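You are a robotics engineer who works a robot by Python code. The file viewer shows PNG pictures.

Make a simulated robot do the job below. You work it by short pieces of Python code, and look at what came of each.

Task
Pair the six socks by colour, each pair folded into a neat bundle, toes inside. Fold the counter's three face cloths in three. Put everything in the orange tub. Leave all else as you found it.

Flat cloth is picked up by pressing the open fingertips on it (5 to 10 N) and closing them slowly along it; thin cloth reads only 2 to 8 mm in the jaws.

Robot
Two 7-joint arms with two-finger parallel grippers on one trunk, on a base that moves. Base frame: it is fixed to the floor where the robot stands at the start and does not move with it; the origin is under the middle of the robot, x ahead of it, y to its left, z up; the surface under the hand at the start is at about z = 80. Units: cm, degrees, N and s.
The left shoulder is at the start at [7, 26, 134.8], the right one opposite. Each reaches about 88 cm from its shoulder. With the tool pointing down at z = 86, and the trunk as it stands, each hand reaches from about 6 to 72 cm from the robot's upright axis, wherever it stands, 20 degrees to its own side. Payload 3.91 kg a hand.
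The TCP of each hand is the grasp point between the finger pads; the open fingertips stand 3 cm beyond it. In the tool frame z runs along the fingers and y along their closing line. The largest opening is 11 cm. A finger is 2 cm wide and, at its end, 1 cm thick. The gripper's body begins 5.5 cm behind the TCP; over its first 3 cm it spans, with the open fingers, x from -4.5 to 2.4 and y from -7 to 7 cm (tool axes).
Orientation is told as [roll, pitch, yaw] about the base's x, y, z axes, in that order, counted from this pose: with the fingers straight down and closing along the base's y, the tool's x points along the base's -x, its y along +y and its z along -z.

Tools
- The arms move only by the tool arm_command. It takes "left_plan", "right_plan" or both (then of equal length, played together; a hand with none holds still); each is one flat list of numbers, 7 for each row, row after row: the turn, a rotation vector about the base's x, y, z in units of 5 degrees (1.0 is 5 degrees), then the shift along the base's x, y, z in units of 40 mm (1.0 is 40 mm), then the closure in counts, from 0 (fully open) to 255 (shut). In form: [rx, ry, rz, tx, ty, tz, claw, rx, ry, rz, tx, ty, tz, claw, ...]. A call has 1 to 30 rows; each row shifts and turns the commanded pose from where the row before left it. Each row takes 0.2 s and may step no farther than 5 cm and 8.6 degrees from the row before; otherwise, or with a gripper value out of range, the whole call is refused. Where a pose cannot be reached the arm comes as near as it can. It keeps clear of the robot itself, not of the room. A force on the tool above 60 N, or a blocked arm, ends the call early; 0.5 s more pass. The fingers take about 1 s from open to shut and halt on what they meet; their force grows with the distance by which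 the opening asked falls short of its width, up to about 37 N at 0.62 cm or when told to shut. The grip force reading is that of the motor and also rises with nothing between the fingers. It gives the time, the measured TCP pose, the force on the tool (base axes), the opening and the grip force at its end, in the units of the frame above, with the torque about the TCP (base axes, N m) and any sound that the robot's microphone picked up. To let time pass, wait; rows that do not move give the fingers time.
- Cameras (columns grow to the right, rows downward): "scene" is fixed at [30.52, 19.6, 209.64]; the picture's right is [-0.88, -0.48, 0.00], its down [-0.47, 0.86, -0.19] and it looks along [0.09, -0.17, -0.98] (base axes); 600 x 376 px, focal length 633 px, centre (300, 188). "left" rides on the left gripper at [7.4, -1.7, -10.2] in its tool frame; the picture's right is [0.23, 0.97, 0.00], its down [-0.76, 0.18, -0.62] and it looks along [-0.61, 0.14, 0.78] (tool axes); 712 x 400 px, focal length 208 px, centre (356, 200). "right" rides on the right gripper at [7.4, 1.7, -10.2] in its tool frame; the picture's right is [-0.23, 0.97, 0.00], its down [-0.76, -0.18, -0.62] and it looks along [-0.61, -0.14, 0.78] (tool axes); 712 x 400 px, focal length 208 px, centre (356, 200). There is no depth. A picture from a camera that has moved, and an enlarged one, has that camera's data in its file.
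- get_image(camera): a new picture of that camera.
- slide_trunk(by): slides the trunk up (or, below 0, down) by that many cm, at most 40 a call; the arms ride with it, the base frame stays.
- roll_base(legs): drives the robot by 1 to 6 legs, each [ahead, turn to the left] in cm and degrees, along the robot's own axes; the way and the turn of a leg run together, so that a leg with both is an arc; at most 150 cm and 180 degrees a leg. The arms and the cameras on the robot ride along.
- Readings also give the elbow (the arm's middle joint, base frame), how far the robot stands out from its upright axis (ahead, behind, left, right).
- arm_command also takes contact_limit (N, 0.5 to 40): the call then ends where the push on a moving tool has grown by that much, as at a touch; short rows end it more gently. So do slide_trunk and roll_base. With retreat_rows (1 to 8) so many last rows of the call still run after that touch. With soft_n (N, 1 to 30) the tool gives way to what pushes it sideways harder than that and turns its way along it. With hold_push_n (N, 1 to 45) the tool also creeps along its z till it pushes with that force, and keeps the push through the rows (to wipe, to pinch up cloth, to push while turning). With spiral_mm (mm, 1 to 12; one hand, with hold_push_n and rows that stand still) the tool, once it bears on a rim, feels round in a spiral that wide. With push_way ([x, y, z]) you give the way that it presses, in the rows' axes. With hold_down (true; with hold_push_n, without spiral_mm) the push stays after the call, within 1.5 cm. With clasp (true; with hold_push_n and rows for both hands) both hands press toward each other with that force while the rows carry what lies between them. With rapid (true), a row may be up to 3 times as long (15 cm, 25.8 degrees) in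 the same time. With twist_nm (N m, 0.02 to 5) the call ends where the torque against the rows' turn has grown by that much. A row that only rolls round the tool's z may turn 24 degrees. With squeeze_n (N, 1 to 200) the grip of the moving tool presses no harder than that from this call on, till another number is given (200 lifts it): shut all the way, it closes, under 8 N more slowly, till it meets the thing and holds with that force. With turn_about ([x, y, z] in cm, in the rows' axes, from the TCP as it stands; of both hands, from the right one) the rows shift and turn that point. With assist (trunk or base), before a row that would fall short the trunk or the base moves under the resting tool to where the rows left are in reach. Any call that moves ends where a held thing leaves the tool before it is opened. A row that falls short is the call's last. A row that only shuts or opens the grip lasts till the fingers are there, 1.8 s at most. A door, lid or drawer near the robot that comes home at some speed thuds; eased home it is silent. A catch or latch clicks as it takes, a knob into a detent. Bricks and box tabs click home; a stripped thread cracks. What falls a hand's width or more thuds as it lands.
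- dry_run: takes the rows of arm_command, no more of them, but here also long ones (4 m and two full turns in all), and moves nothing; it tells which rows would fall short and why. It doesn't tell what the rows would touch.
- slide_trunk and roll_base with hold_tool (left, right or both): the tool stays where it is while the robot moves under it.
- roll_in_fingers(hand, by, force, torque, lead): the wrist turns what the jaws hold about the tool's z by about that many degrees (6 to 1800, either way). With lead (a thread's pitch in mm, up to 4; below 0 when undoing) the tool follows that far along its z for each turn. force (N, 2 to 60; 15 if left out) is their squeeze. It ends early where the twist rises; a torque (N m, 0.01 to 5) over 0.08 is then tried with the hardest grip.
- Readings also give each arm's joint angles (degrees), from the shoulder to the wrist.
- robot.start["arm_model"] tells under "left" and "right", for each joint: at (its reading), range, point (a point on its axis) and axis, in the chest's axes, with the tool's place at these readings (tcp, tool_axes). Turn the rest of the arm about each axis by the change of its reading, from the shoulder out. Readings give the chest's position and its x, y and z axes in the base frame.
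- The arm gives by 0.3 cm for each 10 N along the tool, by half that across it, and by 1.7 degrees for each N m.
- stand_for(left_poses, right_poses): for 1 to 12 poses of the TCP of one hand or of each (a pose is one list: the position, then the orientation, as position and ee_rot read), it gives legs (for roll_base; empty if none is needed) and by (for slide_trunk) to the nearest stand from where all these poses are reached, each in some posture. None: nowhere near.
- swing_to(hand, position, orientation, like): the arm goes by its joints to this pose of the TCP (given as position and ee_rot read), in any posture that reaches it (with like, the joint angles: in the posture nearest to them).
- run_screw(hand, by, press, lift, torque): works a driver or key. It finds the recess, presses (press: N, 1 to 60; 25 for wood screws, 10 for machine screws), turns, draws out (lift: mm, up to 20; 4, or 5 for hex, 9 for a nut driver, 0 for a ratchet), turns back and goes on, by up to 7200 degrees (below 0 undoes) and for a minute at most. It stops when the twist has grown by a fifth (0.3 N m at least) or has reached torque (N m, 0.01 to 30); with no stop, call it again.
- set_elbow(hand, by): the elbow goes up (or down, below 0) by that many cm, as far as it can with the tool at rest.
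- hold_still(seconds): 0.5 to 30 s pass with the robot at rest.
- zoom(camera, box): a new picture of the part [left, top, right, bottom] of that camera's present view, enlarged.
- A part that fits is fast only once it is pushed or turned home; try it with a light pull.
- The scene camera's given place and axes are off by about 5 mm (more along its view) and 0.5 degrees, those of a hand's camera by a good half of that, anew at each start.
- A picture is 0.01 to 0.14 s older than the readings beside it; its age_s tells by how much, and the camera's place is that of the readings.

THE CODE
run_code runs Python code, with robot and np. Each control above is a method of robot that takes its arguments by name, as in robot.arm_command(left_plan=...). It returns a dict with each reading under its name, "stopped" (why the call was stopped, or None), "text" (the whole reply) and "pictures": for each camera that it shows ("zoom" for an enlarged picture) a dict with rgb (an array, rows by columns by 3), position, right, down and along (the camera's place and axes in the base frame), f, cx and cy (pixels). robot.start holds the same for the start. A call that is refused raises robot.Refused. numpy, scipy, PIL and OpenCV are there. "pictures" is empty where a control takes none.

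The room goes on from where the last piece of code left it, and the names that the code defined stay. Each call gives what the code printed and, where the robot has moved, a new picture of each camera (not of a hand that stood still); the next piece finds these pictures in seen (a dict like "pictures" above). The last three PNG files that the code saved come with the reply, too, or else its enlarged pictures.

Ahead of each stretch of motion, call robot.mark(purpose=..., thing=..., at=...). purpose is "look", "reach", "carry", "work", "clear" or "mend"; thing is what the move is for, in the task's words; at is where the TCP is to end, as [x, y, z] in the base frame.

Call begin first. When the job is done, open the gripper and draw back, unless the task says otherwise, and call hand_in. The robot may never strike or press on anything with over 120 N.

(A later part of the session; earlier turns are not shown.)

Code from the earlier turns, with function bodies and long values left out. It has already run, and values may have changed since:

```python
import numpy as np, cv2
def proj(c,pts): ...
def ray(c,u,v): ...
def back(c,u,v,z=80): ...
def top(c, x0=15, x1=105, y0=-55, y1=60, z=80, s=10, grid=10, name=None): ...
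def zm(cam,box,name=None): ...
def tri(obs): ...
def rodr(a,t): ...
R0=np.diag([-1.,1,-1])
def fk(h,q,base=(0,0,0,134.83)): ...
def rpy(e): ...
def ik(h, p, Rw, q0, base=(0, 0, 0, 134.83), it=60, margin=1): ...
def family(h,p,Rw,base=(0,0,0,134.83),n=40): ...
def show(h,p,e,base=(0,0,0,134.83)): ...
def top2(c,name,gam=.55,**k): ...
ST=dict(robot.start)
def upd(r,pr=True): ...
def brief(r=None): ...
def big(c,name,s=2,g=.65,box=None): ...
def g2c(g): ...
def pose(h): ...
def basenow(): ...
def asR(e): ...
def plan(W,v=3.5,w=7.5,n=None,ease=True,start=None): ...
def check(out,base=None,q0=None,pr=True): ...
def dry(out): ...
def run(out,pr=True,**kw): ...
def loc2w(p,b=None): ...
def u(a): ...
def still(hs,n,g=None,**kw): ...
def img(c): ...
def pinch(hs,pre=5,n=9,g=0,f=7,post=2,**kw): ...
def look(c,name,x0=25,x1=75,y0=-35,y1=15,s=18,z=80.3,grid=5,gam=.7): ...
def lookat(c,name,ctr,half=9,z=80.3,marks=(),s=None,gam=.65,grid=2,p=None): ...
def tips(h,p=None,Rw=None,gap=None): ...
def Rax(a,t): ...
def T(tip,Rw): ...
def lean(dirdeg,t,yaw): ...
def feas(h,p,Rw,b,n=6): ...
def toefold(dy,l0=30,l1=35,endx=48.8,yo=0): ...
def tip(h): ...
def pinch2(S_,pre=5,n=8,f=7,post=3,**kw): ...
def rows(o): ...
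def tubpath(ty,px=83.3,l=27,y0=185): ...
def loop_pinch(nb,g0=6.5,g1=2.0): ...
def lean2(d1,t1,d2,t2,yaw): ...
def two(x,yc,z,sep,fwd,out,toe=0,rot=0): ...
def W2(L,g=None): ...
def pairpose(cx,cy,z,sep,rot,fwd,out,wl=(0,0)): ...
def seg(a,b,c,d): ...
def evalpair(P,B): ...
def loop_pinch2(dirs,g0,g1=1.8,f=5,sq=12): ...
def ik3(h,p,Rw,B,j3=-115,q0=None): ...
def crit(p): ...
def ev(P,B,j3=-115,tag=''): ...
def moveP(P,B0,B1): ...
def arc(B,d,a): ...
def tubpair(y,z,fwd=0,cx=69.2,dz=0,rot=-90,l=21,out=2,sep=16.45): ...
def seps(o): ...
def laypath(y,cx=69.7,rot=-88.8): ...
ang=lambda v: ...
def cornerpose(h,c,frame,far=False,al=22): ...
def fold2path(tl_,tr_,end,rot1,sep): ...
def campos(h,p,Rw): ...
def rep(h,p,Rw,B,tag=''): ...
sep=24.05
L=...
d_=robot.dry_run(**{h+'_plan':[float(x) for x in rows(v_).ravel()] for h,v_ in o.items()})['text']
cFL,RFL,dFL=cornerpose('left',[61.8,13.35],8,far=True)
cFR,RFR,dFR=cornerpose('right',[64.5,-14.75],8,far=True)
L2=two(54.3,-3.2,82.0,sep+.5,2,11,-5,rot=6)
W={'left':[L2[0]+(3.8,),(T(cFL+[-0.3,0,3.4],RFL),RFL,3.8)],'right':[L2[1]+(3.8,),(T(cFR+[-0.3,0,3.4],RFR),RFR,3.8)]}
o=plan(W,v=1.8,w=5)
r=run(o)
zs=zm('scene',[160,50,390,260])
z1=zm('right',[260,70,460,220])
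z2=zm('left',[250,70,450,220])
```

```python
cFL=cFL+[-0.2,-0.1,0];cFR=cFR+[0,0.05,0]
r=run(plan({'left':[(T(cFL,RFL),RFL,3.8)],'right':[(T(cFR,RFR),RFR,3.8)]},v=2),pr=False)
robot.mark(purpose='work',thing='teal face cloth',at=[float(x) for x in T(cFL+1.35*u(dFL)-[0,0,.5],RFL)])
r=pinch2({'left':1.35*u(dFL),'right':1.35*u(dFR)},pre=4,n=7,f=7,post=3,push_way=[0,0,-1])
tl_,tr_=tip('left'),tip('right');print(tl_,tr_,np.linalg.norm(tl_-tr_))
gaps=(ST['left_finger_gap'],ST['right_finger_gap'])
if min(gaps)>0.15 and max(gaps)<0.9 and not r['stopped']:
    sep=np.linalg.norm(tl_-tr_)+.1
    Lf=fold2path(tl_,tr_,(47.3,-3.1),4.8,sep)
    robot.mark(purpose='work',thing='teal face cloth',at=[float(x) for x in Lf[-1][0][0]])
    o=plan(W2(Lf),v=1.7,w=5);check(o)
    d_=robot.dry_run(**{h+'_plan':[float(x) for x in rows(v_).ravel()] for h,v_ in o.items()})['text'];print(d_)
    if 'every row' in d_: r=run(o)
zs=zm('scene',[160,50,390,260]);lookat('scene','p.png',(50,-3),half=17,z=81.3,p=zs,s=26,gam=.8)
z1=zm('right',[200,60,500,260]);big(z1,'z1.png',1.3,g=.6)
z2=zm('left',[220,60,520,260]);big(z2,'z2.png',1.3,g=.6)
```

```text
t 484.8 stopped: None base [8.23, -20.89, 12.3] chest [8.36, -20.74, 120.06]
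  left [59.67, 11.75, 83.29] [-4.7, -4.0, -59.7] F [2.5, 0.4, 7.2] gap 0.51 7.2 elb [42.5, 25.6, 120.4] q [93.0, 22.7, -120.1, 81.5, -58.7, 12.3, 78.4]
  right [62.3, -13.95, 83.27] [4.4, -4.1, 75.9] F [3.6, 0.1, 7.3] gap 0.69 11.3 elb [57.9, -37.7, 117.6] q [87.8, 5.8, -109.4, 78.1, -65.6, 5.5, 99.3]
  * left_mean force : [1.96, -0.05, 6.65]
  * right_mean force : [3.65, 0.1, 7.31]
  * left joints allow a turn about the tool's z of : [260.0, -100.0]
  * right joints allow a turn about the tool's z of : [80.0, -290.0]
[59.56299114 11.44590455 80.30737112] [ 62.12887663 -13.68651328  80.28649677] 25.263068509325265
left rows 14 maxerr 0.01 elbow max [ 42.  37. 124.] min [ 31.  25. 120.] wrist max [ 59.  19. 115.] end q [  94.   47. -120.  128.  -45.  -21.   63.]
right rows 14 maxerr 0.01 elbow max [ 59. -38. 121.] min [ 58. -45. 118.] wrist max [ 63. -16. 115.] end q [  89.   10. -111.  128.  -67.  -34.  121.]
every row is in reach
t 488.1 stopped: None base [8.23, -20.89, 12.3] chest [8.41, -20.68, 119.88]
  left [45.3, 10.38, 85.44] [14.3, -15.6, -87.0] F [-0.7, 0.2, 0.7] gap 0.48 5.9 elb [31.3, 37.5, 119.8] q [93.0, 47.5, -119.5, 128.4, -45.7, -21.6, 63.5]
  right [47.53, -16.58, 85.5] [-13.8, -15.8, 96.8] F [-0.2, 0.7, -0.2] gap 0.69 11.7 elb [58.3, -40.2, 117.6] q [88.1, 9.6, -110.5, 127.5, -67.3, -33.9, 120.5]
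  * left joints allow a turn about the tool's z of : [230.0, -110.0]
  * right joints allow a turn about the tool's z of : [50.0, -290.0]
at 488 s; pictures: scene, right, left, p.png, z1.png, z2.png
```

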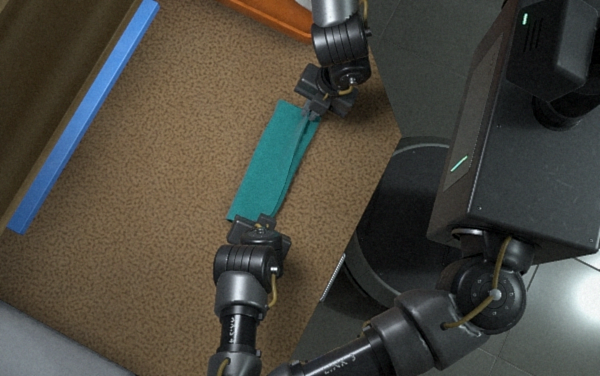

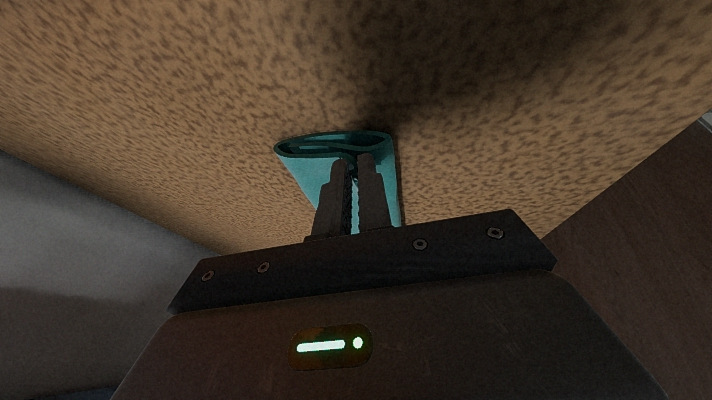

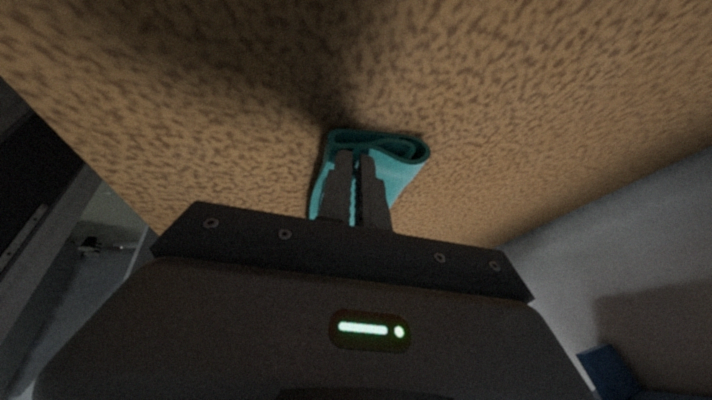

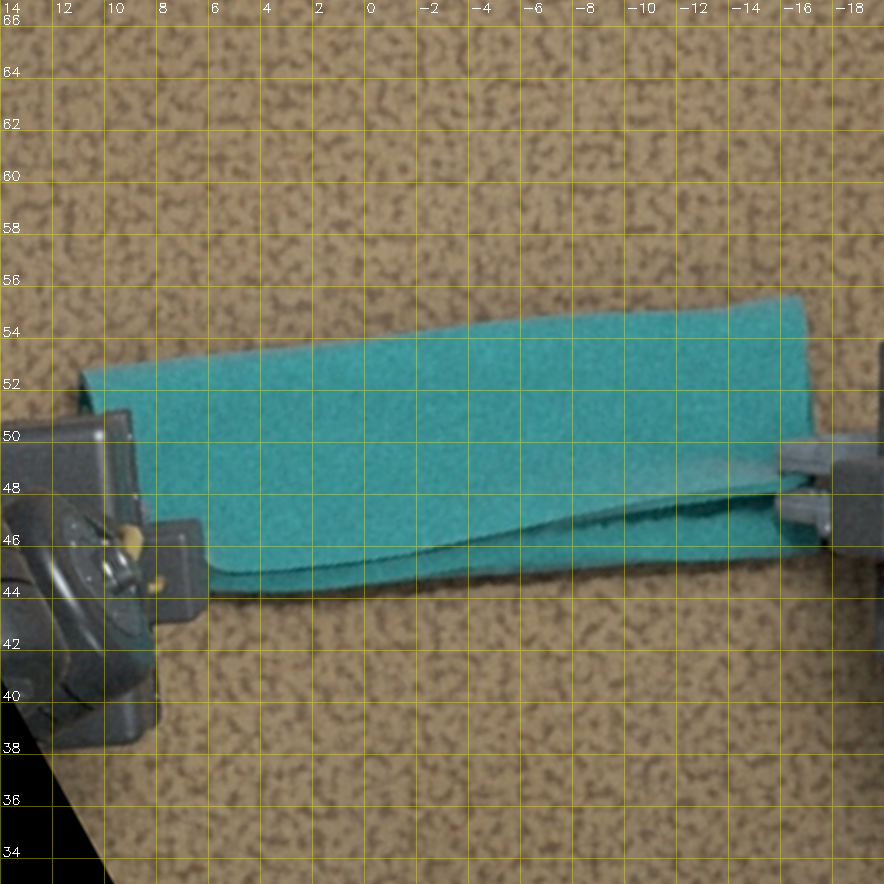

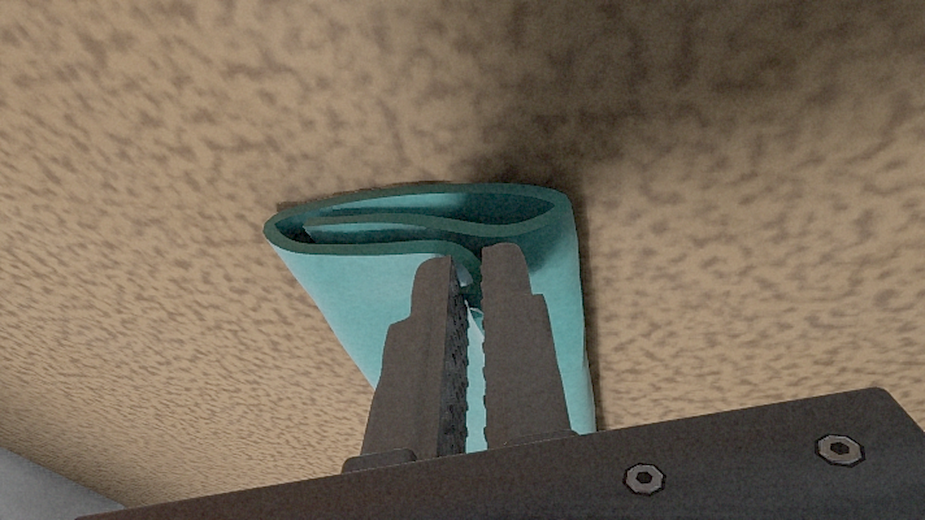

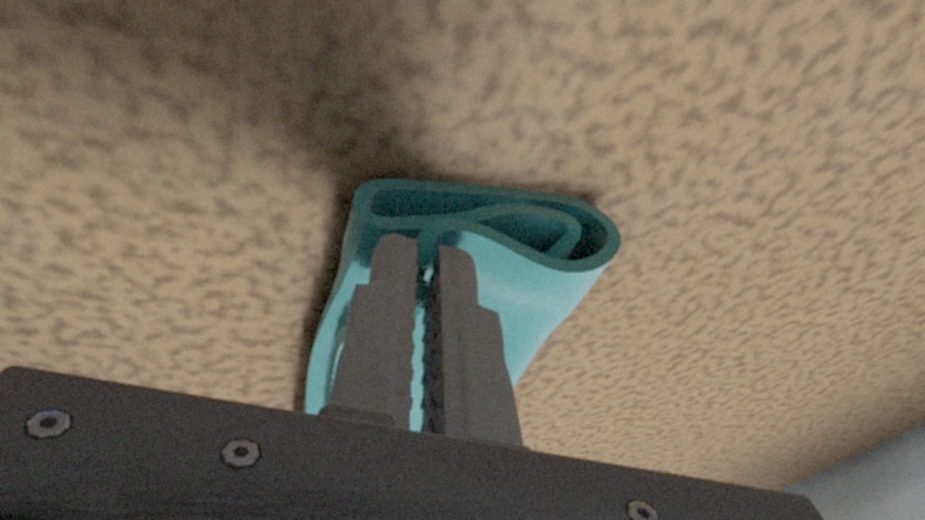

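```python
rot=4.8
robot.mark(purpose='clear',thing='teal face cloth',at=[float(x) for x in two(46.9,-3.1,86.2,23,-2,9,rot=rot)[0][0]])
r=run(plan(W2([two(45.8,-3.25,83.1,sep,-10,14,rot=rot)],[3.8]),n=4,ease=False),pr=False)
print(r['stopped'])
Pb=two(46.9,-3.1,86.2,23,-2,9,rot=rot)
rot=6;wl=-11*u(90+rot)
Pc=pairpose(51.8,-2.9,85.2,16.5,rot,9,4,wl);Pg=pairpose(51.8,-2.9,81.4,16.5,rot,9,4,wl)
robot.mark(purpose='reach',thing='folded teal face cloth',at=[float(x) for x in Pg[0][0]])
o=plan(W2([Pb,Pc],[4.6,5.6]),v=2.2,w=6);check(o);dry(o)
r=run(o)
zs=zm('scene',[160,50,390,260]);lookat('scene','p.png',(50,-3),half=17,z=81.3,p=zs,s=26,gam=.8)
z1=zm('right',[240,20,500,230]);z2=zm('left',[210,20,470,230])
lookat('right','r2.png',(51,-12),half=7,z=81.2,marks=tips('right',*Pg[1],5.6),p=z1,s=45)
lookat('left','l2.png',(49,6),half=7,z=81.2,marks=tips('left',*Pg[0],5.6),p=z2,s=45)
```

```text
None
left rows 7 maxerr 0.0 elbow max [ 45.  37. 127.] min [ 32.  20. 121.] wrist max [ 54.  17. 116.] end q [ 102.   12. -123.  101.  -67.   14.   79.]
right rows 7 maxerr 0.0 elbow max [ 59. -39. 121.] min [ 58. -41. 118.] wrist max [ 57. -18. 116.] end q [  90.   12. -103.  100.  -61.    5.   95.]
dry: every row is in reach
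t 491.3 stopped: None base [8.23, -20.89, 12.3] chest [8.41, -20.69, 120.38]
  left [51.41, 4.9, 88.16] [-9.3, 7.0, -84.9] F [-0.1, 0.3, 0.4] gap 5.64 0.1 elb [44.9, 19.6, 126.0] q [101.1, 12.7, -122.1, 100.8, -67.7, 13.2, 78.6]
  right [53.23, -11.89, 88.1] [9.2, -15.1, 95.0] F [-0.4, 0.4, -0.5] gap 5.64 0.0 elb [58.5, -41.2, 119.2] q [89.3, 11.5, -103.5, 99.4, -60.9, 5.1, 93.8]
  * left joints allow a turn about the tool's z of : [260.0, -90.0]
  * right joints allow a turn about the tool's z of : [80.0, -280.0]
at 491 s; pictures: scene, right, left, p.png, r2.png, l2.png
```

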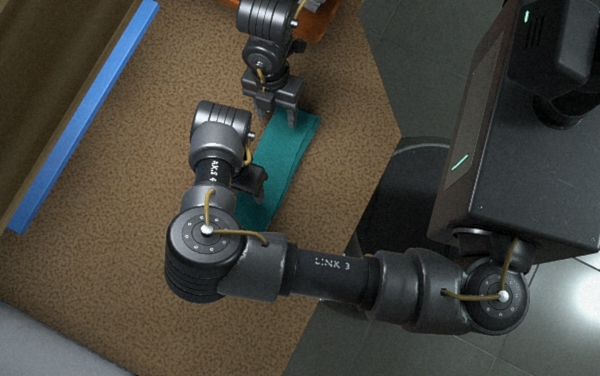

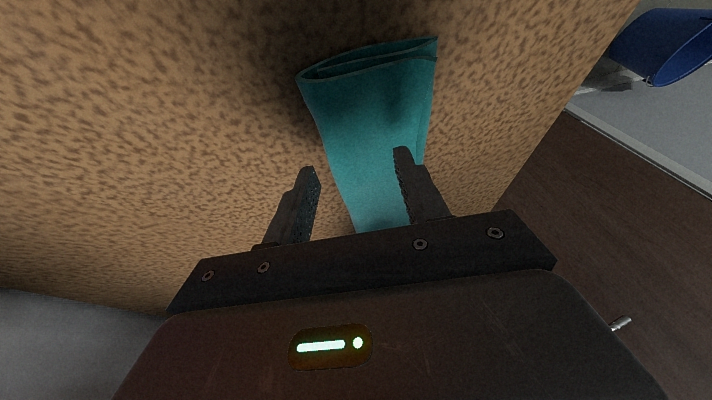

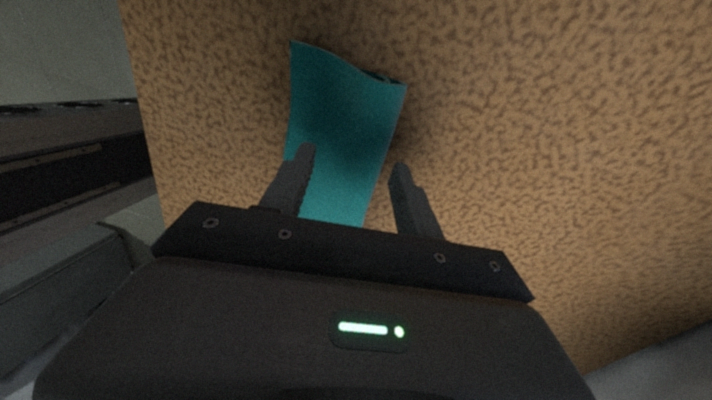

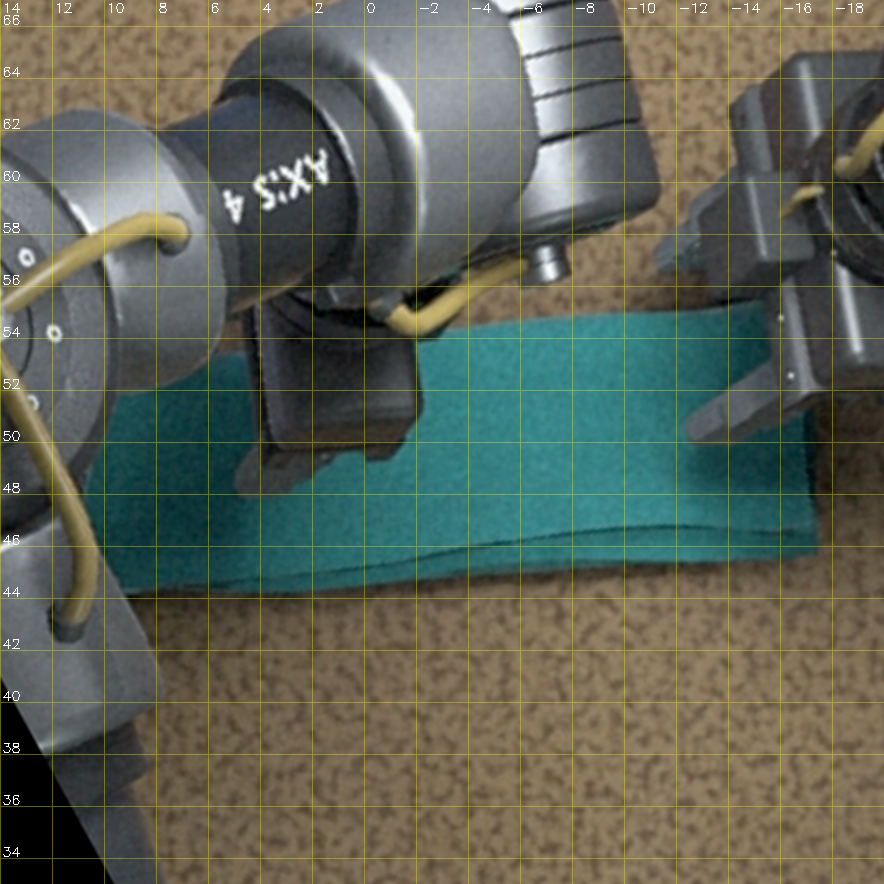

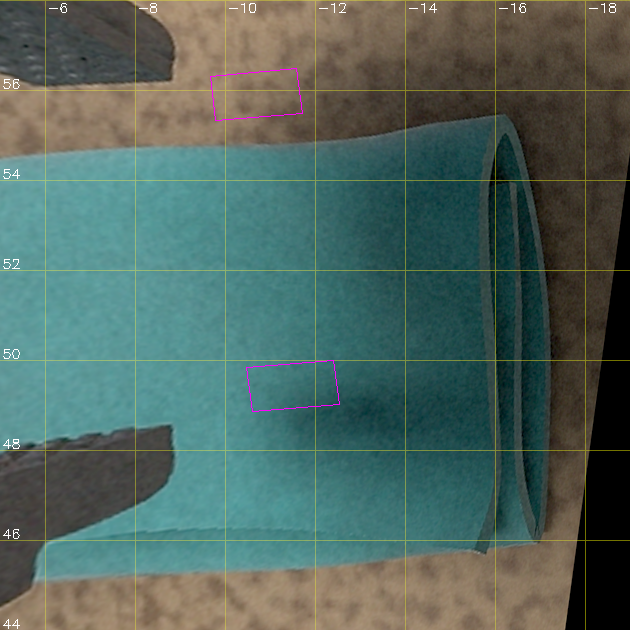

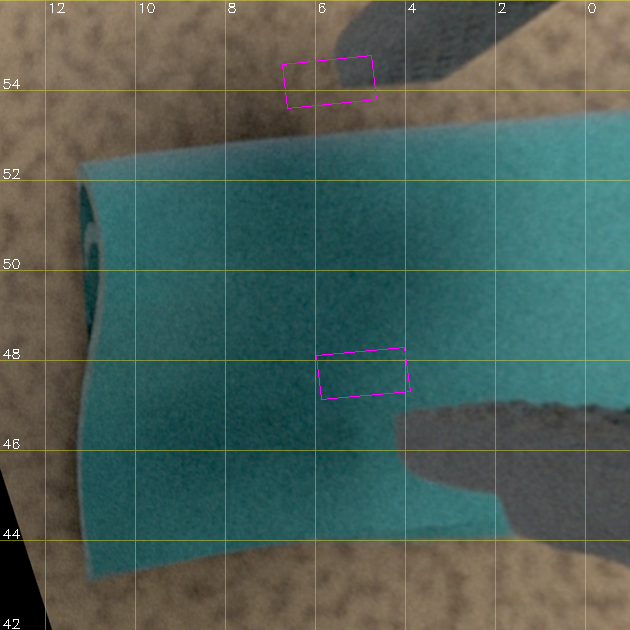

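```python
Pm=pairpose(51.85,-2.85,83.4,16.5,rot,9,4,wl);Pg=pairpose(51.85,-2.85,81.4,16.5,rot,9,4,wl)
r=run(plan(W2([Pm,Pg],[5.6,5.6]),v=1.6),pr=False)
print(r['stopped'])
robot.mark(purpose='work',thing='folded teal face cloth',at=[float(x) for x in Pg[0][0]+2.3*u(180+rot)])
r=loop_pinch2({'left':180+rot,'right':180+rot},5.6)
print(tip('left'),tip('right'),np.linalg.norm(tip('left')-tip('right')))
z1=zm('right',[240,20,500,230]);big(z1,'z1.png',1.2,g=.6)
z2=zm('left',[210,20,470,230]);big(z2,'z2.png',1.2,g=.6)
B0=basenow();y=-36.2
for d,a in [(0,-34),(0,-38),(0,-42)]:
    B1=arc(B0,d,a);print('base',np.round(B1,1))
    Pin=tubpair(y+3.5,94.5,0,cx=58.5,dz=.5,rot=-79)
    ev(moveP(Pin,B1,B0),B0,-120,tag='pre ');print('    pre tips',[ (p+(Rw@R0)[:,2]*3).round(1) for p,Rw in moveP(Pin,B1,B0)],'cam r',np.linalg.norm(campos('left',*Pin[0])[:2]-B0[:2]).round(1))
    ev(Pin,B1,-120,tag='in  ')
    ev(tubpair(y+3.9,93.8,0,cx=68.2,dz=1,rot=-88),B1,-123,tag='ovr1')
    ev(tubpair(y+3.9,88.9,0,cx=69.6,dz=2,rot=-90),B1,-123,tag='ovr2')
    ev(tubpair(y,83.3,1,dz=1.4,cx=69.6,rot=-90),B1,-123,tag='down')
```

```text
None
t 496.1 stopped: None base [8.23, -20.89, 12.3] chest [8.42, -20.73, 120.38]
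  left [49.37, 4.77, 83.78] [-8.6, 6.8, -84.6] F [1.7, 0.1, 3.1] gap 1.59 10.3 elb [45.0, 20.11, 122.5] q [95.8, 13.4, -123.0, 102.8, -66.0, 6.3, 80.9]
  right [51.15, -11.95, 83.76] [9.0, -14.8, 94.9] F [2.8, 1.0, 4.6] gap 1.59 10.5 elb [58.2, -40.7, 115.7] q [84.1, 10.5, -105.1, 99.8, -59.5, -0.7, 93.7]
  * left joints allow a turn about the tool's z of : [260.0, -90.0]
  * right joints allow a turn about the tool's z of : [80.0, -280.0]
[48.89033236  5.07744176 80.83459705] [ 50.6177595  -11.23595032  80.89523943] 16.40470795560281
base [  8.4 -20.7 -21.7 120.4]
pre  err 0.0 1.9 gap 14.9 Lq [ 112.    8. -120.  100.  -67.   -1.   32.] Lelb [ 44.  16. 133.] 69.8 LJ5 [ 54.  -2. 123.] 75.2 Rq2 1.0 Rq7 169.0
    pre tips [array([62.4,  3.2, 94.8]), array([50.8, -8.5, 94.2])] cam r 60.8
in   err 0.0 1.9 gap 14.9 Lq [ 112.    8. -120.  100.  -67.   -1.   32.] Lelb [ 59. -10. 133.] 84.4 LJ5 [ 57. -31. 123.] 77.8 Rq2 1.0 Rq7 169.0
ovr1 err 0.0 0.0 gap 15.9 Lq [ 107.    7. -123.   75.  -64.    5.    3.] Lelb [ 59. -11. 130.] 83.6 LJ5 [ 66. -32. 122.] 86.5 Rq2 -7.0 Rq7 169.0
ovr2 err 0.0 0.0 gap 15.8 Lq [ 101.    6. -123.   69.  -63.    3.   -3.] Lelb [ 60. -12. 126.] 82.3 LJ5 [ 68. -32. 118.] 86.1 Rq2 -11.0 Rq7 169.0
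down err 0.0 0.0 gap 15.0 Lq [  92.   -3. -123.   52.  -62.    3.   -9.] Lelb [ 58. -17. 120.] 77.5 LJ5 [ 68. -37. 112.] 83.3 Rq2 -7.0 Rq7 165.0
base [  8.4 -20.7 -25.7 120.4]
pre  err 0.0 1.0 gap 15.7 Lq [ 112.   13. -120.  104.  -69.   -3.   35.] Lelb [ 43.  20. 133.] 68.7 LJ5 [ 53.   1. 123.] 74.1 Rq2 -4.0 Rq7 169.0
    pre tips [array([60.6,  6.9, 94.8]), array([49.9, -5.5, 94.2])] cam r 60.8
in   err 0.0 1.0 gap 15.7 Lq [ 112.   13. -120.  104.  -69.   -3.   35.] Lelb [ 60. -10. 133.] 86.2 LJ5 [ 57. -31. 123.] 78.1 Rq2 -4.0 Rq7 169.0
ovr1 err 0.0 0.0 gap 16.1 Lq [ 108.   13. -123.   81.  -65.    3.    6.] Lelb [ 61. -11. 131.] 85.6 LJ5 [ 66. -32. 122.] 86.9 Rq2 -13.0 Rq7 169.0
ovr2 err 0.0 0.0 gap 16.3 Lq [ 102.   12. -123.   75.  -63.    0.   -0.] Lelb [ 62. -12. 127.] 84.4 LJ5 [ 68. -32. 118.] 86.5 Rq2 -17.0 Rq7 169.0
down err 0.0 0.0 gap 16.2 Lq [  94.    4. -123.   61.  -62.   -0.   -4.] Lelb [ 60. -17. 121.] 80.3 LJ5 [ 68. -37. 112.] 83.8 Rq2 -11.0 Rq7 162.0
base [  8.4 -20.7 -29.7 120.4]
pre  err 0.0 0.0 gap 16.0 Lq [ 112.   18. -120.  109.  -71.   -4.   38.] Lelb [ 41.  23. 133.] 67.2 LJ5 [ 52.   4. 123.] 72.7 Rq2 -9.0 Rq7 169.0
    pre tips [array([58.6, 10.5, 94.8]), array([48.7, -2.7, 94.2])] cam r 60.8
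in   err 0.0 0.0 gap 16.0 Lq [ 112.   18. -120.  109.  -71.   -4.   38.] Lelb [ 62. -11. 133.] 87.8 LJ5 [ 57. -31. 123.] 78.3 Rq2 -9.0 Rq7 169.0
ovr1 err 0.0 0.0 gap 16.1 Lq [ 109.   19. -123.   87.  -67.    1.    8.] Lelb [ 63. -10. 131.] 87.5 LJ5 [ 67. -32. 122.] 87.2 Rq2 -19.0 Rq7 169.0
ovr2 err 0.0 0.0 gap 16.3 Lq [ 103.   18. -123.   81.  -64.   -2.    3.] Lelb [ 63. -11. 127.] 86.4 LJ5 [ 68. -32. 118.] 86.9 Rq2 -20.0 Rq7 163.0
down err 0.0 0.0 gap 16.2 Lq [  95.   11. -123.   68.  -62.   -3.   -0.] Lelb [ 62. -16. 122.] 82.7 LJ5 [ 68. -37. 112.] 84.2 Rq2 -16.0 Rq7 159.0
at 496 s; pictures: scene, right, left, z1.png, z2.png
```

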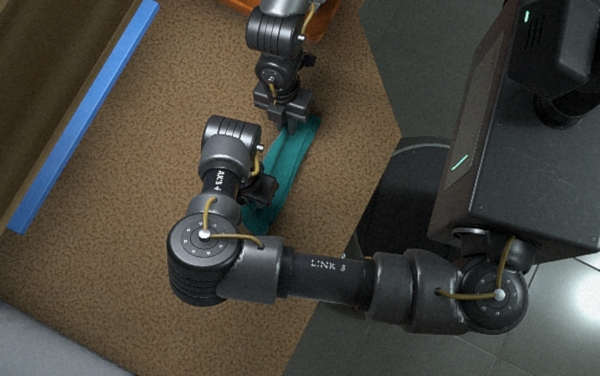

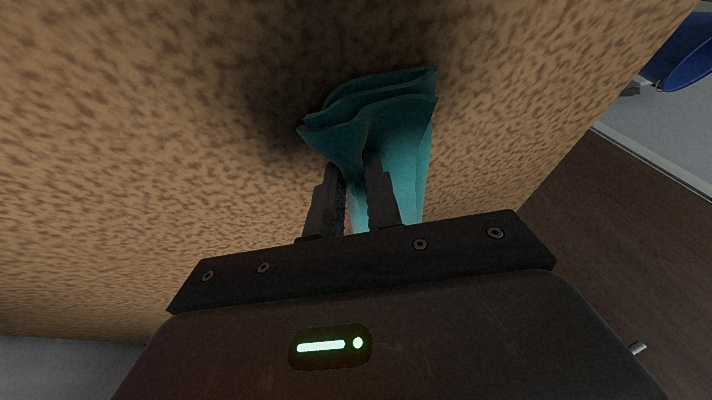

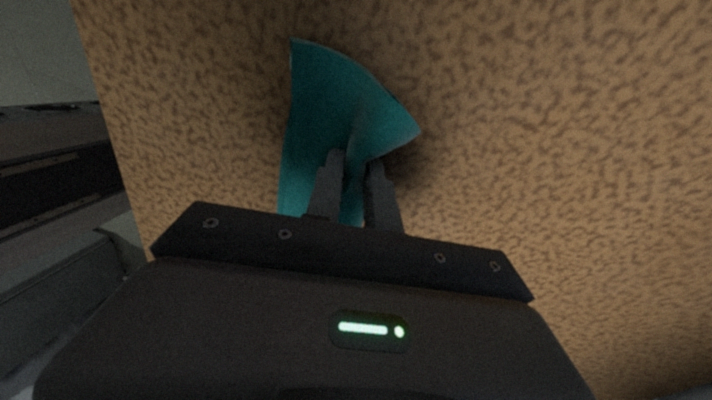

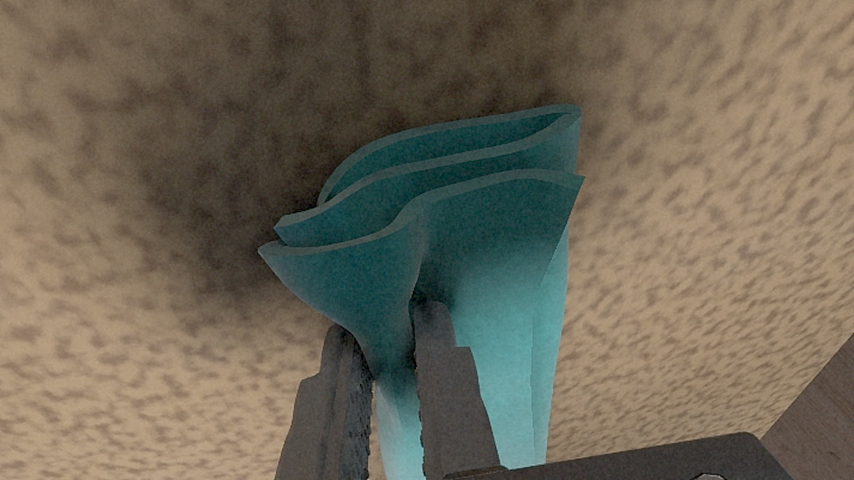

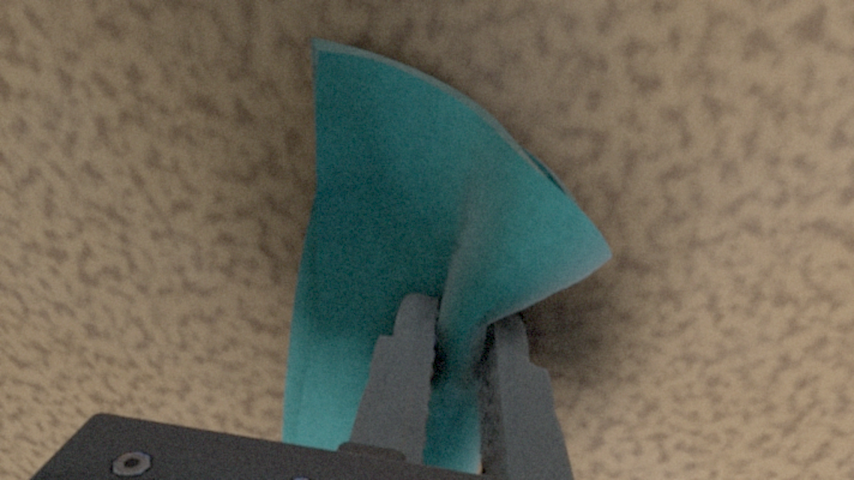

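```python
def toeR(P,a): return [P[0],(P[1][0],P[1][1]@rpy([0,0,a]))]
B0=basenow();TURN=-36.5;B1=arc(B0,0,TURN);sp=16.35;y=-36.2
Pin=toeR(tubpair(y+3.5,94.5,0,cx=59.5,dz=.5,rot=-72,sep=sp,l=19),5)
Ppre=moveP(Pin,B1,B0)
ev(Ppre,B0,-120,tag='pre ');print([ (p+(Rw@R0)[:,2]*3).round(1) for p,Rw in Ppre],'cam r',np.linalg.norm(campos('left',*Pin[0])[:2]-B0[:2]).round(1))
ev(Pin,B1,-120,tag='in  ')
for tag,P in [('ovr1',toeR(tubpair(y+3.9,93.8,0,cx=68.2,dz=1,rot=-86,sep=sp),7)),('ovr2',toeR(tubpair(y+3.9,88.9,0,cx=69.6,dz=2,rot=-90,sep=sp),7)),('down',toeR(tubpair(y,83.3,1,dz=1.4,cx=69.6,rot=-90,sep=sp),3))]:
    ev(P,B1,-123,tag=tag)
P1=pairpose(49.2,-3.0,86,sp,rot,6,3,-12*u(90+rot))
P2=pairpose(52.5,-2.2,92.5,sp,-12,2,3,-16*u(78))
o=plan(W2([P1,P2,Ppre]),v=2.6,w=7)
check(o);print(seps(o))
d_=robot.dry_run(**{h+'_plan':[float(x) for x in rows(v_).ravel()] for h,v_ in o.items()})['text'];print(d_)
zt=zm('scene',[190,0,360,100]);lookat('scene','t.png',(66,-28),half=14,z=87.2,p=zt,gam=.8)
```

```text
pre  err 0.0 0.0 gap 16.1 Lq [ 112.   14. -120.  102.  -67.   -0.   38.] Lelb [ 43.  20. 133.] 68.5 LJ5 [ 54.   2. 123.] 75.2 Rq2 -9.0 Rq7 164.0
[array([61.3,  6.7, 94.8]), array([51.9, -6.6, 94.2])] cam r 61.4
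in   err 0.0 0.0 gap 16.1 Lq [ 112.   14. -120.  102.  -67.   -0.   38.] Lelb [ 60.  -9. 133.] 85.9 LJ5 [ 59. -30. 123.] 79.6 Rq2 -9.0 Rq7 164.0
ovr1 err 0.0 0.0 gap 16.0 Lq [ 108.   11. -123.   80.  -65.    4.    7.] Lelb [ 60. -10. 130.] 85.0 LJ5 [ 66. -32. 122.] 86.7 Rq2 -15.0 Rq7 166.0
ovr2 err 0.0 0.0 gap 16.2 Lq [ 102.   10. -123.   73.  -63.    1.   -1.] Lelb [ 61. -12. 127.] 83.7 LJ5 [ 68. -32. 118.] 86.3 Rq2 -16.0 Rq7 164.0
down err 0.0 0.0 gap 15.8 Lq [  93.    2. -123.   58.  -62.    1.   -6.] Lelb [ 59. -17. 121.] 79.3 LJ5 [ 68. -37. 112.] 83.6 Rq2 -10.0 Rq7 160.0
left rows 11 maxerr 0.02 elbow max [ 45.  20. 134.] min [ 43.  18. 122.] wrist max [ 54.   2. 123.] end q [ 113.   13. -123.  102.  -64.    1.   39.]
right rows 11 maxerr 0.02 elbow max [ 59. -32. 127.] min [ 56. -42. 116.] wrist max [ 56. -12. 123.] end q [101.  -3. -99. 113. -77. -14. 158.]
[16.4 16.4 16.4 16.3 16.2 16.2 16.3 16.4 16.4 16.3 16.3 16.4]
every row is in reach
at 496 s; pictures: scene, t.png
```

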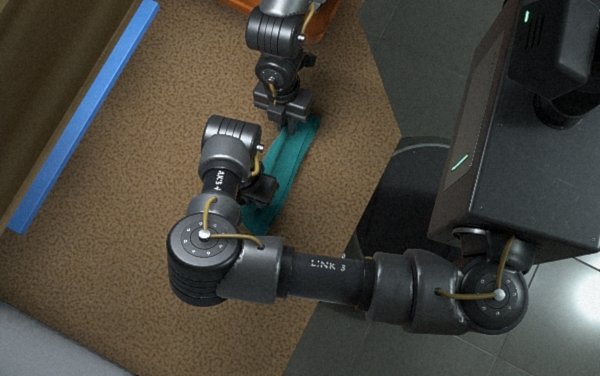

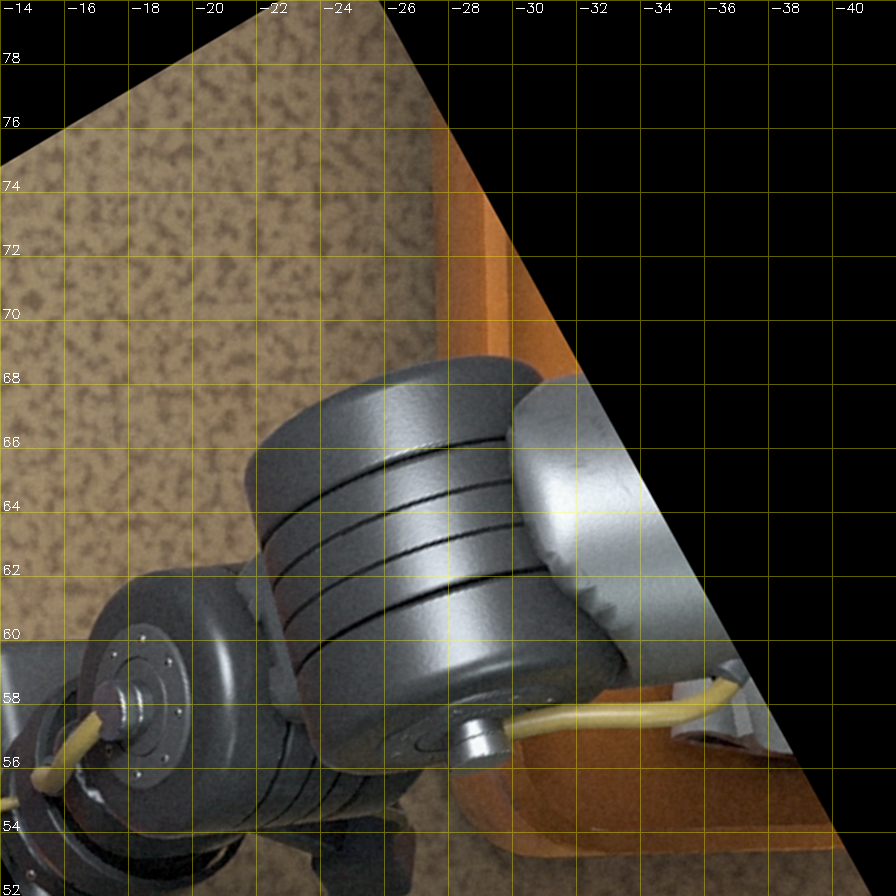

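```python
Pin=toeR(tubpair(y+3.3,95.0,0,cx=59.3,dz=.5,rot=-72,sep=sp,l=19),5)
Ppre=moveP(Pin,B1,B0)
o=plan(W2([P1,P2,Ppre]),v=2.6,w=7)
d_=robot.dry_run(**{h+'_plan':[float(x) for x in rows(v_).ravel()] for h,v_ in o.items()})['text'];print(d_)
if 'every row' in d_:
    robot.mark(purpose='carry',thing='folded teal face cloth',at=[float(x) for x in tubpair(y,83.3,1,dz=1.4,cx=69.6,rot=-90,sep=sp)[0][0]])
    r=run(o)
    p,Rw=pose('left');cam=campos('left',p,Rw);print('cam radius',np.linalg.norm(cam[:2]-B0[:2]),cam)
    for h in('left','right'):
        e=np.array(ST[h+'_elbow']);print(h,'elbow sweep crit',crit([B0[0]+np.linalg.norm(e[:2]-B0[:2]),0,e[2]]))
    z1=zm('right',[200,20,520,260]);big(z1,'z1.png',1.2,g=.6)
    z2=zm('left',[200,20,520,260]);big(z2,'z2.png',1.2,g=.6)
```

```text
every row is in reach
t 499.0 stopped: None base [8.23, -20.89, 12.3] chest [8.44, -20.74, 119.57]
  left [60.49, 5.96, 97.97] [5.5, 16.1, -124.4] F [-0.8, -0.7, 0.0] gap 0.99 12.9 elb [42.6, 19.0, 133.8] q [114.9, 12.5, -122.4, 102.6, -65.4, 2.4, 39.6]
  right [50.85, -7.63, 97.43] [-7.7, -19.5, 60.8] F [-0.1, 1.4, -0.8] gap 1.47 9.8 elb [54.9, -32.2, 130.4] q [107.9, -3.1, -103.9, 115.0, -69.5, -10.9, 160.3]
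  * left joints allow a turn about the tool's z of : [220.0, -130.0]
  * right joints allow a turn about the tool's z of : [10.0, -340.0]
cam radius 61.213891425345054 [ 60.73870909  11.04881656 109.62041157]
left elbow sweep crit 87.0
right elbow sweep crit 80.8
at 499 s; pictures: scene, right, left, z1.png, z2.png
```

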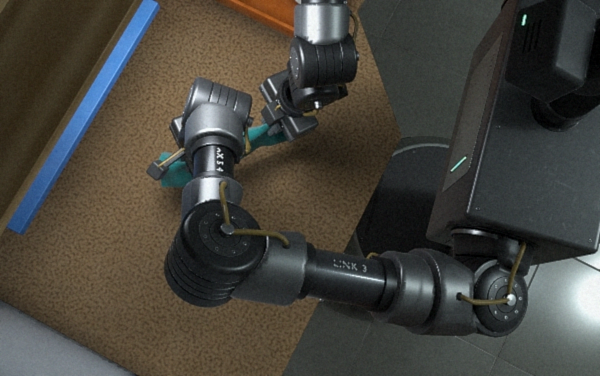

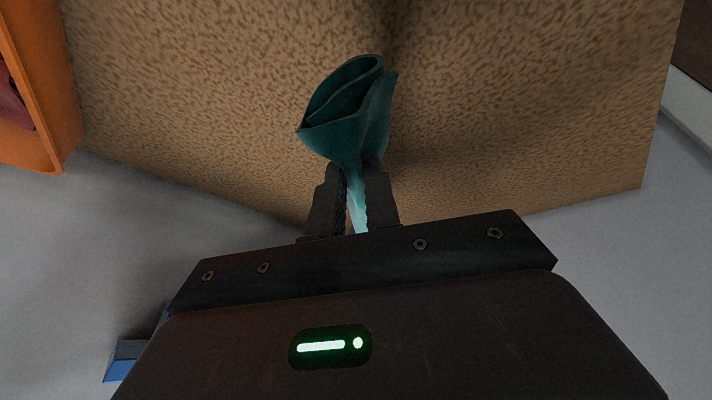

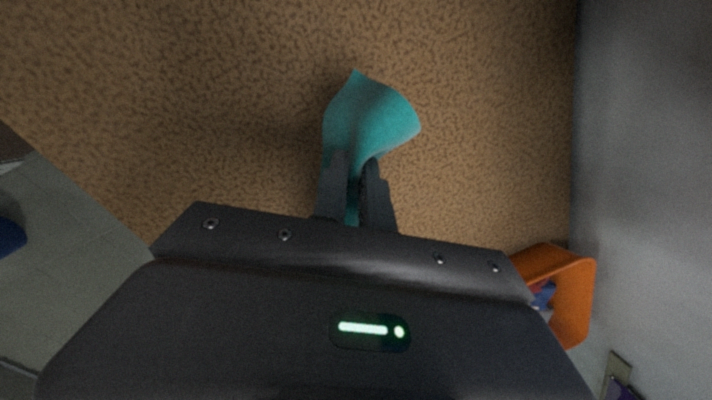

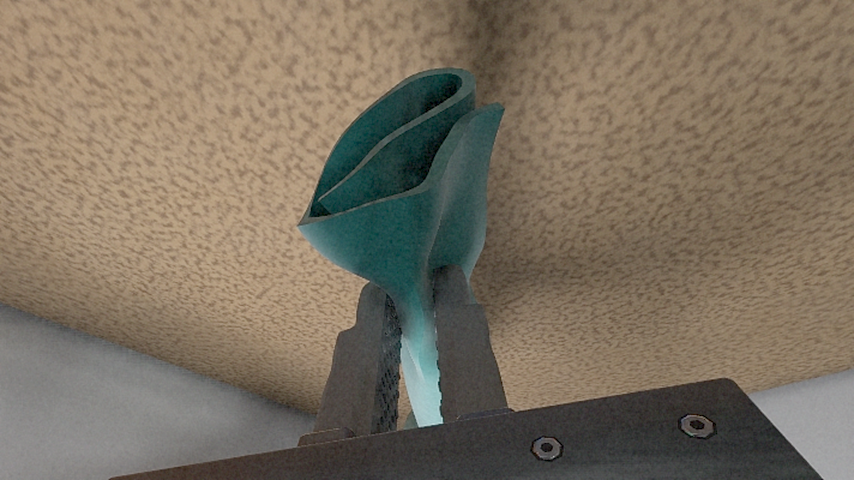

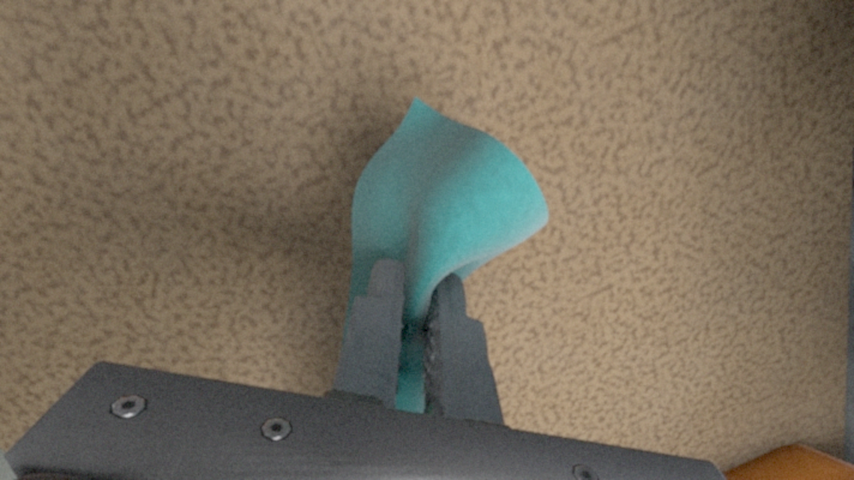

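```python
r=upd(robot.roll_base(legs=[[0,TURN]]))
print(tip('left'),tip('right'))
pl=img('left');pr_=img('right')
lookat('left','l2.png',(70,-38),half=16,z=81.5,p=pl,s=28)
lookat('right','r2.png',(66,-38),half=16,z=81.5,p=pr_,s=28)
```

```text
t 501.4 stopped: None base [8.54, -21.28, -24.6] chest [8.46, -20.62, 119.57]
  left [66.08, -30.38, 97.92] [5.8, 16.4, -161.3] F [-1.0, 0.1, -0.1] gap 0.96 12.6 elb [59.5, -9.3, 133.8] q [114.8, 12.5, -122.3, 103.0, -65.4, 1.7, 39.8]
  right [50.26, -35.44, 97.34] [-7.7, -19.4, 24.2] F [0.8, 1.4, -0.5] gap 1.05 10.3 elb [38.8, -57.7, 130.3] q [107.7, -3.1, -103.9, 114.9, -69.6, -10.9, 160.2]
[ 66.97540281 -30.3969879   95.0567911 ] [ 51.32548914 -35.40183618  94.53584658]
at 502 s; pictures: scene, right, left, l2.png, r2.png
```

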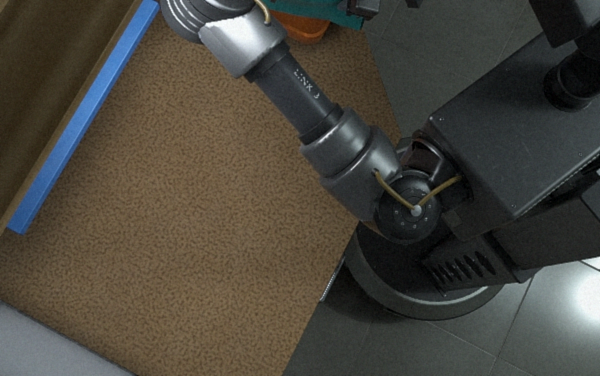

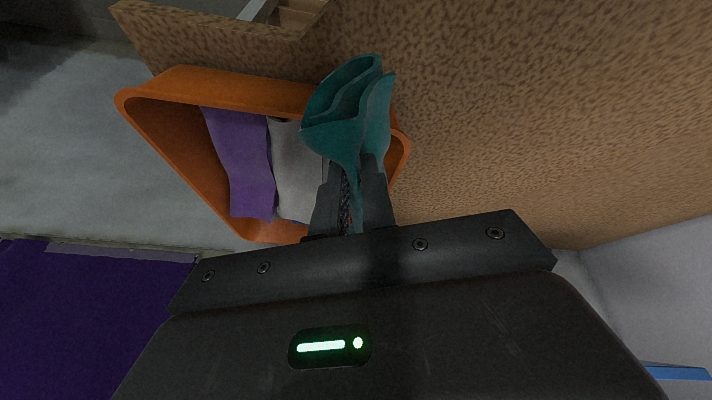

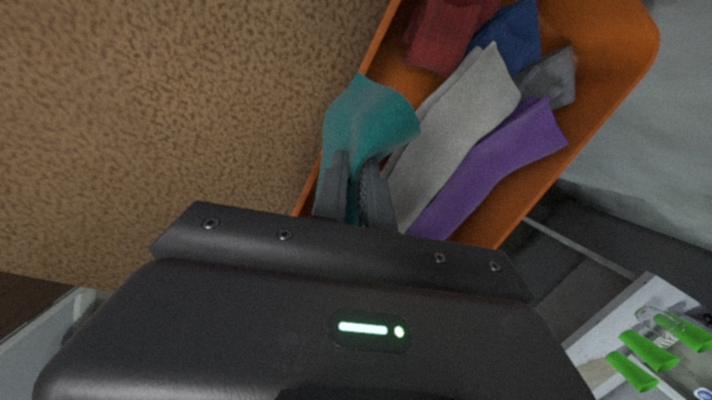

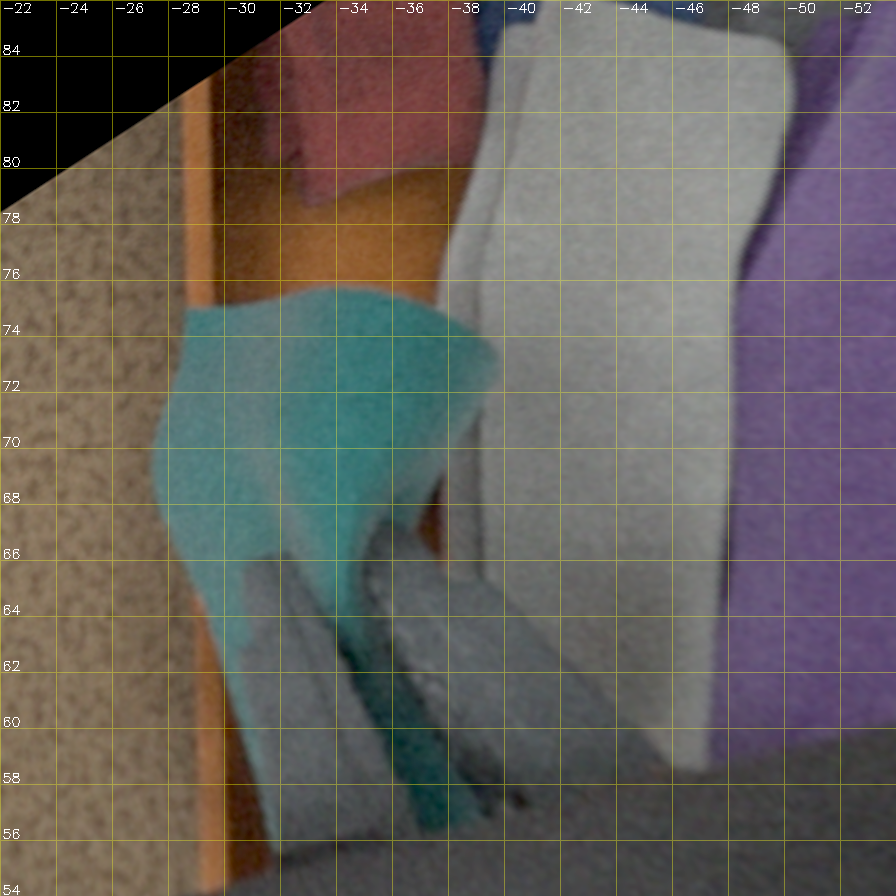

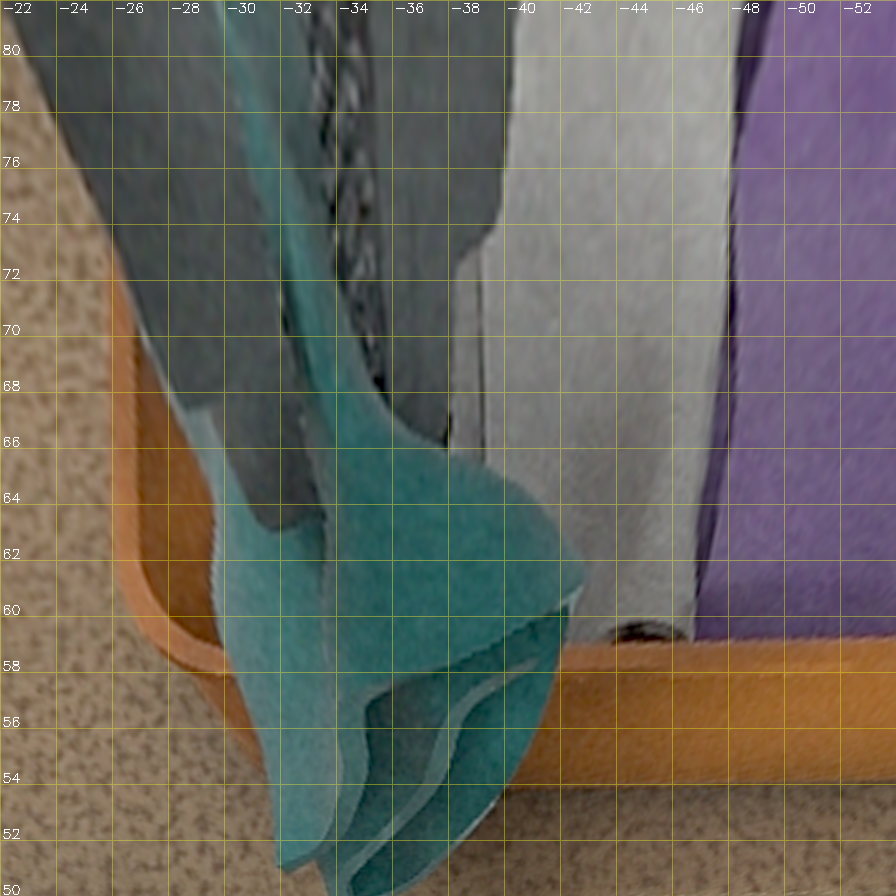

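```python
y=-36.5;k=dict(cx=69.6,rot=-90,sep=sp)
Lp=[toeR(tubpair(-33.0,94.0,0,cx=68.6,rot=-87,dz=1,sep=sp,l=22),6),toeR(tubpair(-33.0,88.9,0,dz=2,**k),6),toeR(tubpair(-34.7,87.0,0,dz=2,**k),5),toeR(tubpair(y+.3,84.9,1,dz=1.8,**k),3),toeR(tubpair(y,83.5,1,dz=1.4,**k),2)]
for P in Lp: ev(P,basenow(),-123)
o=plan(W2(Lp),v=1.9,w=6)
check(o);print(seps(o))
d_=robot.dry_run(**{h+'_plan':[float(x) for x in rows(v_).ravel()] for h,v_ in o.items()})['text'];print(d_)
if 'every row' in d_:
    r=run(o)
    z1=zm('right',[200,20,520,260]);big(z1,'z1.png',1.3,g=.6)
    z2=zm('left',[200,20,520,260]);big(z2,'z2.png',1.3,g=.6)
    lookat('right','r2.png',(64,-36),half=10,z=82,p=z1,s=35)
```

```text
err 0.0 0.0 gap 15.9 Lq [ 109.   10. -123.   78.  -65.    4.    6.] Lelb [ 60. -11. 130.] 84.7 LJ5 [ 66. -32. 122.] 86.6 Rq2 -14.0 Rq7 167.0
 err 0.0 0.0 gap 16.2 Lq [ 103.    9. -123.   72.  -64.    2.   -1.] Lelb [ 61. -12. 126.] 83.4 LJ5 [ 68. -33. 118.] 86.2 Rq2 -15.0 Rq7 165.0
 err 0.0 0.0 gap 16.2 Lq [ 100.    6. -123.   68.  -63.    2.   -2.] Lelb [ 60. -14. 125.] 82.1 LJ5 [ 68. -35. 116.] 85.3 Rq2 -13.0 Rq7 163.0
 err 0.0 0.0 gap 15.9 Lq [  97.    3. -123.   61.  -63.    2.   -4.] Lelb [ 60. -16. 122.] 80.2 LJ5 [ 68. -37. 114.] 84.2 Rq2 -10.0 Rq7 162.0
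 err 0.0 0.0 gap 15.8 Lq [  95.    2. -123.   59.  -63.    1.   -5.] Lelb [ 60. -17. 121.] 79.4 LJ5 [ 68. -37. 112.] 83.6 Rq2 -10.0 Rq7 161.0
left rows 14 maxerr 0.01 elbow max [ 60.  -9. 134.] min [ 59. -18. 123.] wrist max [ 67. -30. 123.] end q [  99.   -1. -135.   62.  -54.    9.    3.]
right rows 14 maxerr 0.02 elbow max [ 41. -53. 130.] min [ 39. -58. 120.] wrist max [ 52. -34. 123.] end q [  92.   -6. -113.   87.  -57.  -18.  155.]
[16.4 16.4 16.3 16.3 16.3 16.4 16.4 16.3 16.3 16.3 16.4 16.3 16.4 16.3
 16.3]
every row is in reach
t 504.9 stopped: None base [8.54, -21.28, -24.6] chest [8.44, -20.7, 119.54]
  left [76.75, -36.59, 87.02] [-0.9, 19.1, 179.9] F [-0.6, 0.6, 0.3] gap 0.96 12.8 elb [59.3, -17.3, 121.9] q [96.4, 1.0, -127.8, 60.4, -59.3, 4.3, -1.7]
  right [60.27, -36.55, 85.55] [0.0, -23.2, 2.2] F [0.7, 1.2, 0.1] gap 1.05 9.7 elb [40.7, -56.6, 119.3] q [91.4, -6.0, -112.2, 86.7, -58.1, -18.5, 154.8]
  * left joints allow a turn about the tool's z of : [180.0, -200.0]
  * right joints allow a turn about the tool's z of : [30.0, -350.0]
at 505 s; pictures: scene, right, left, z1.png, z2.png, r2.png
```

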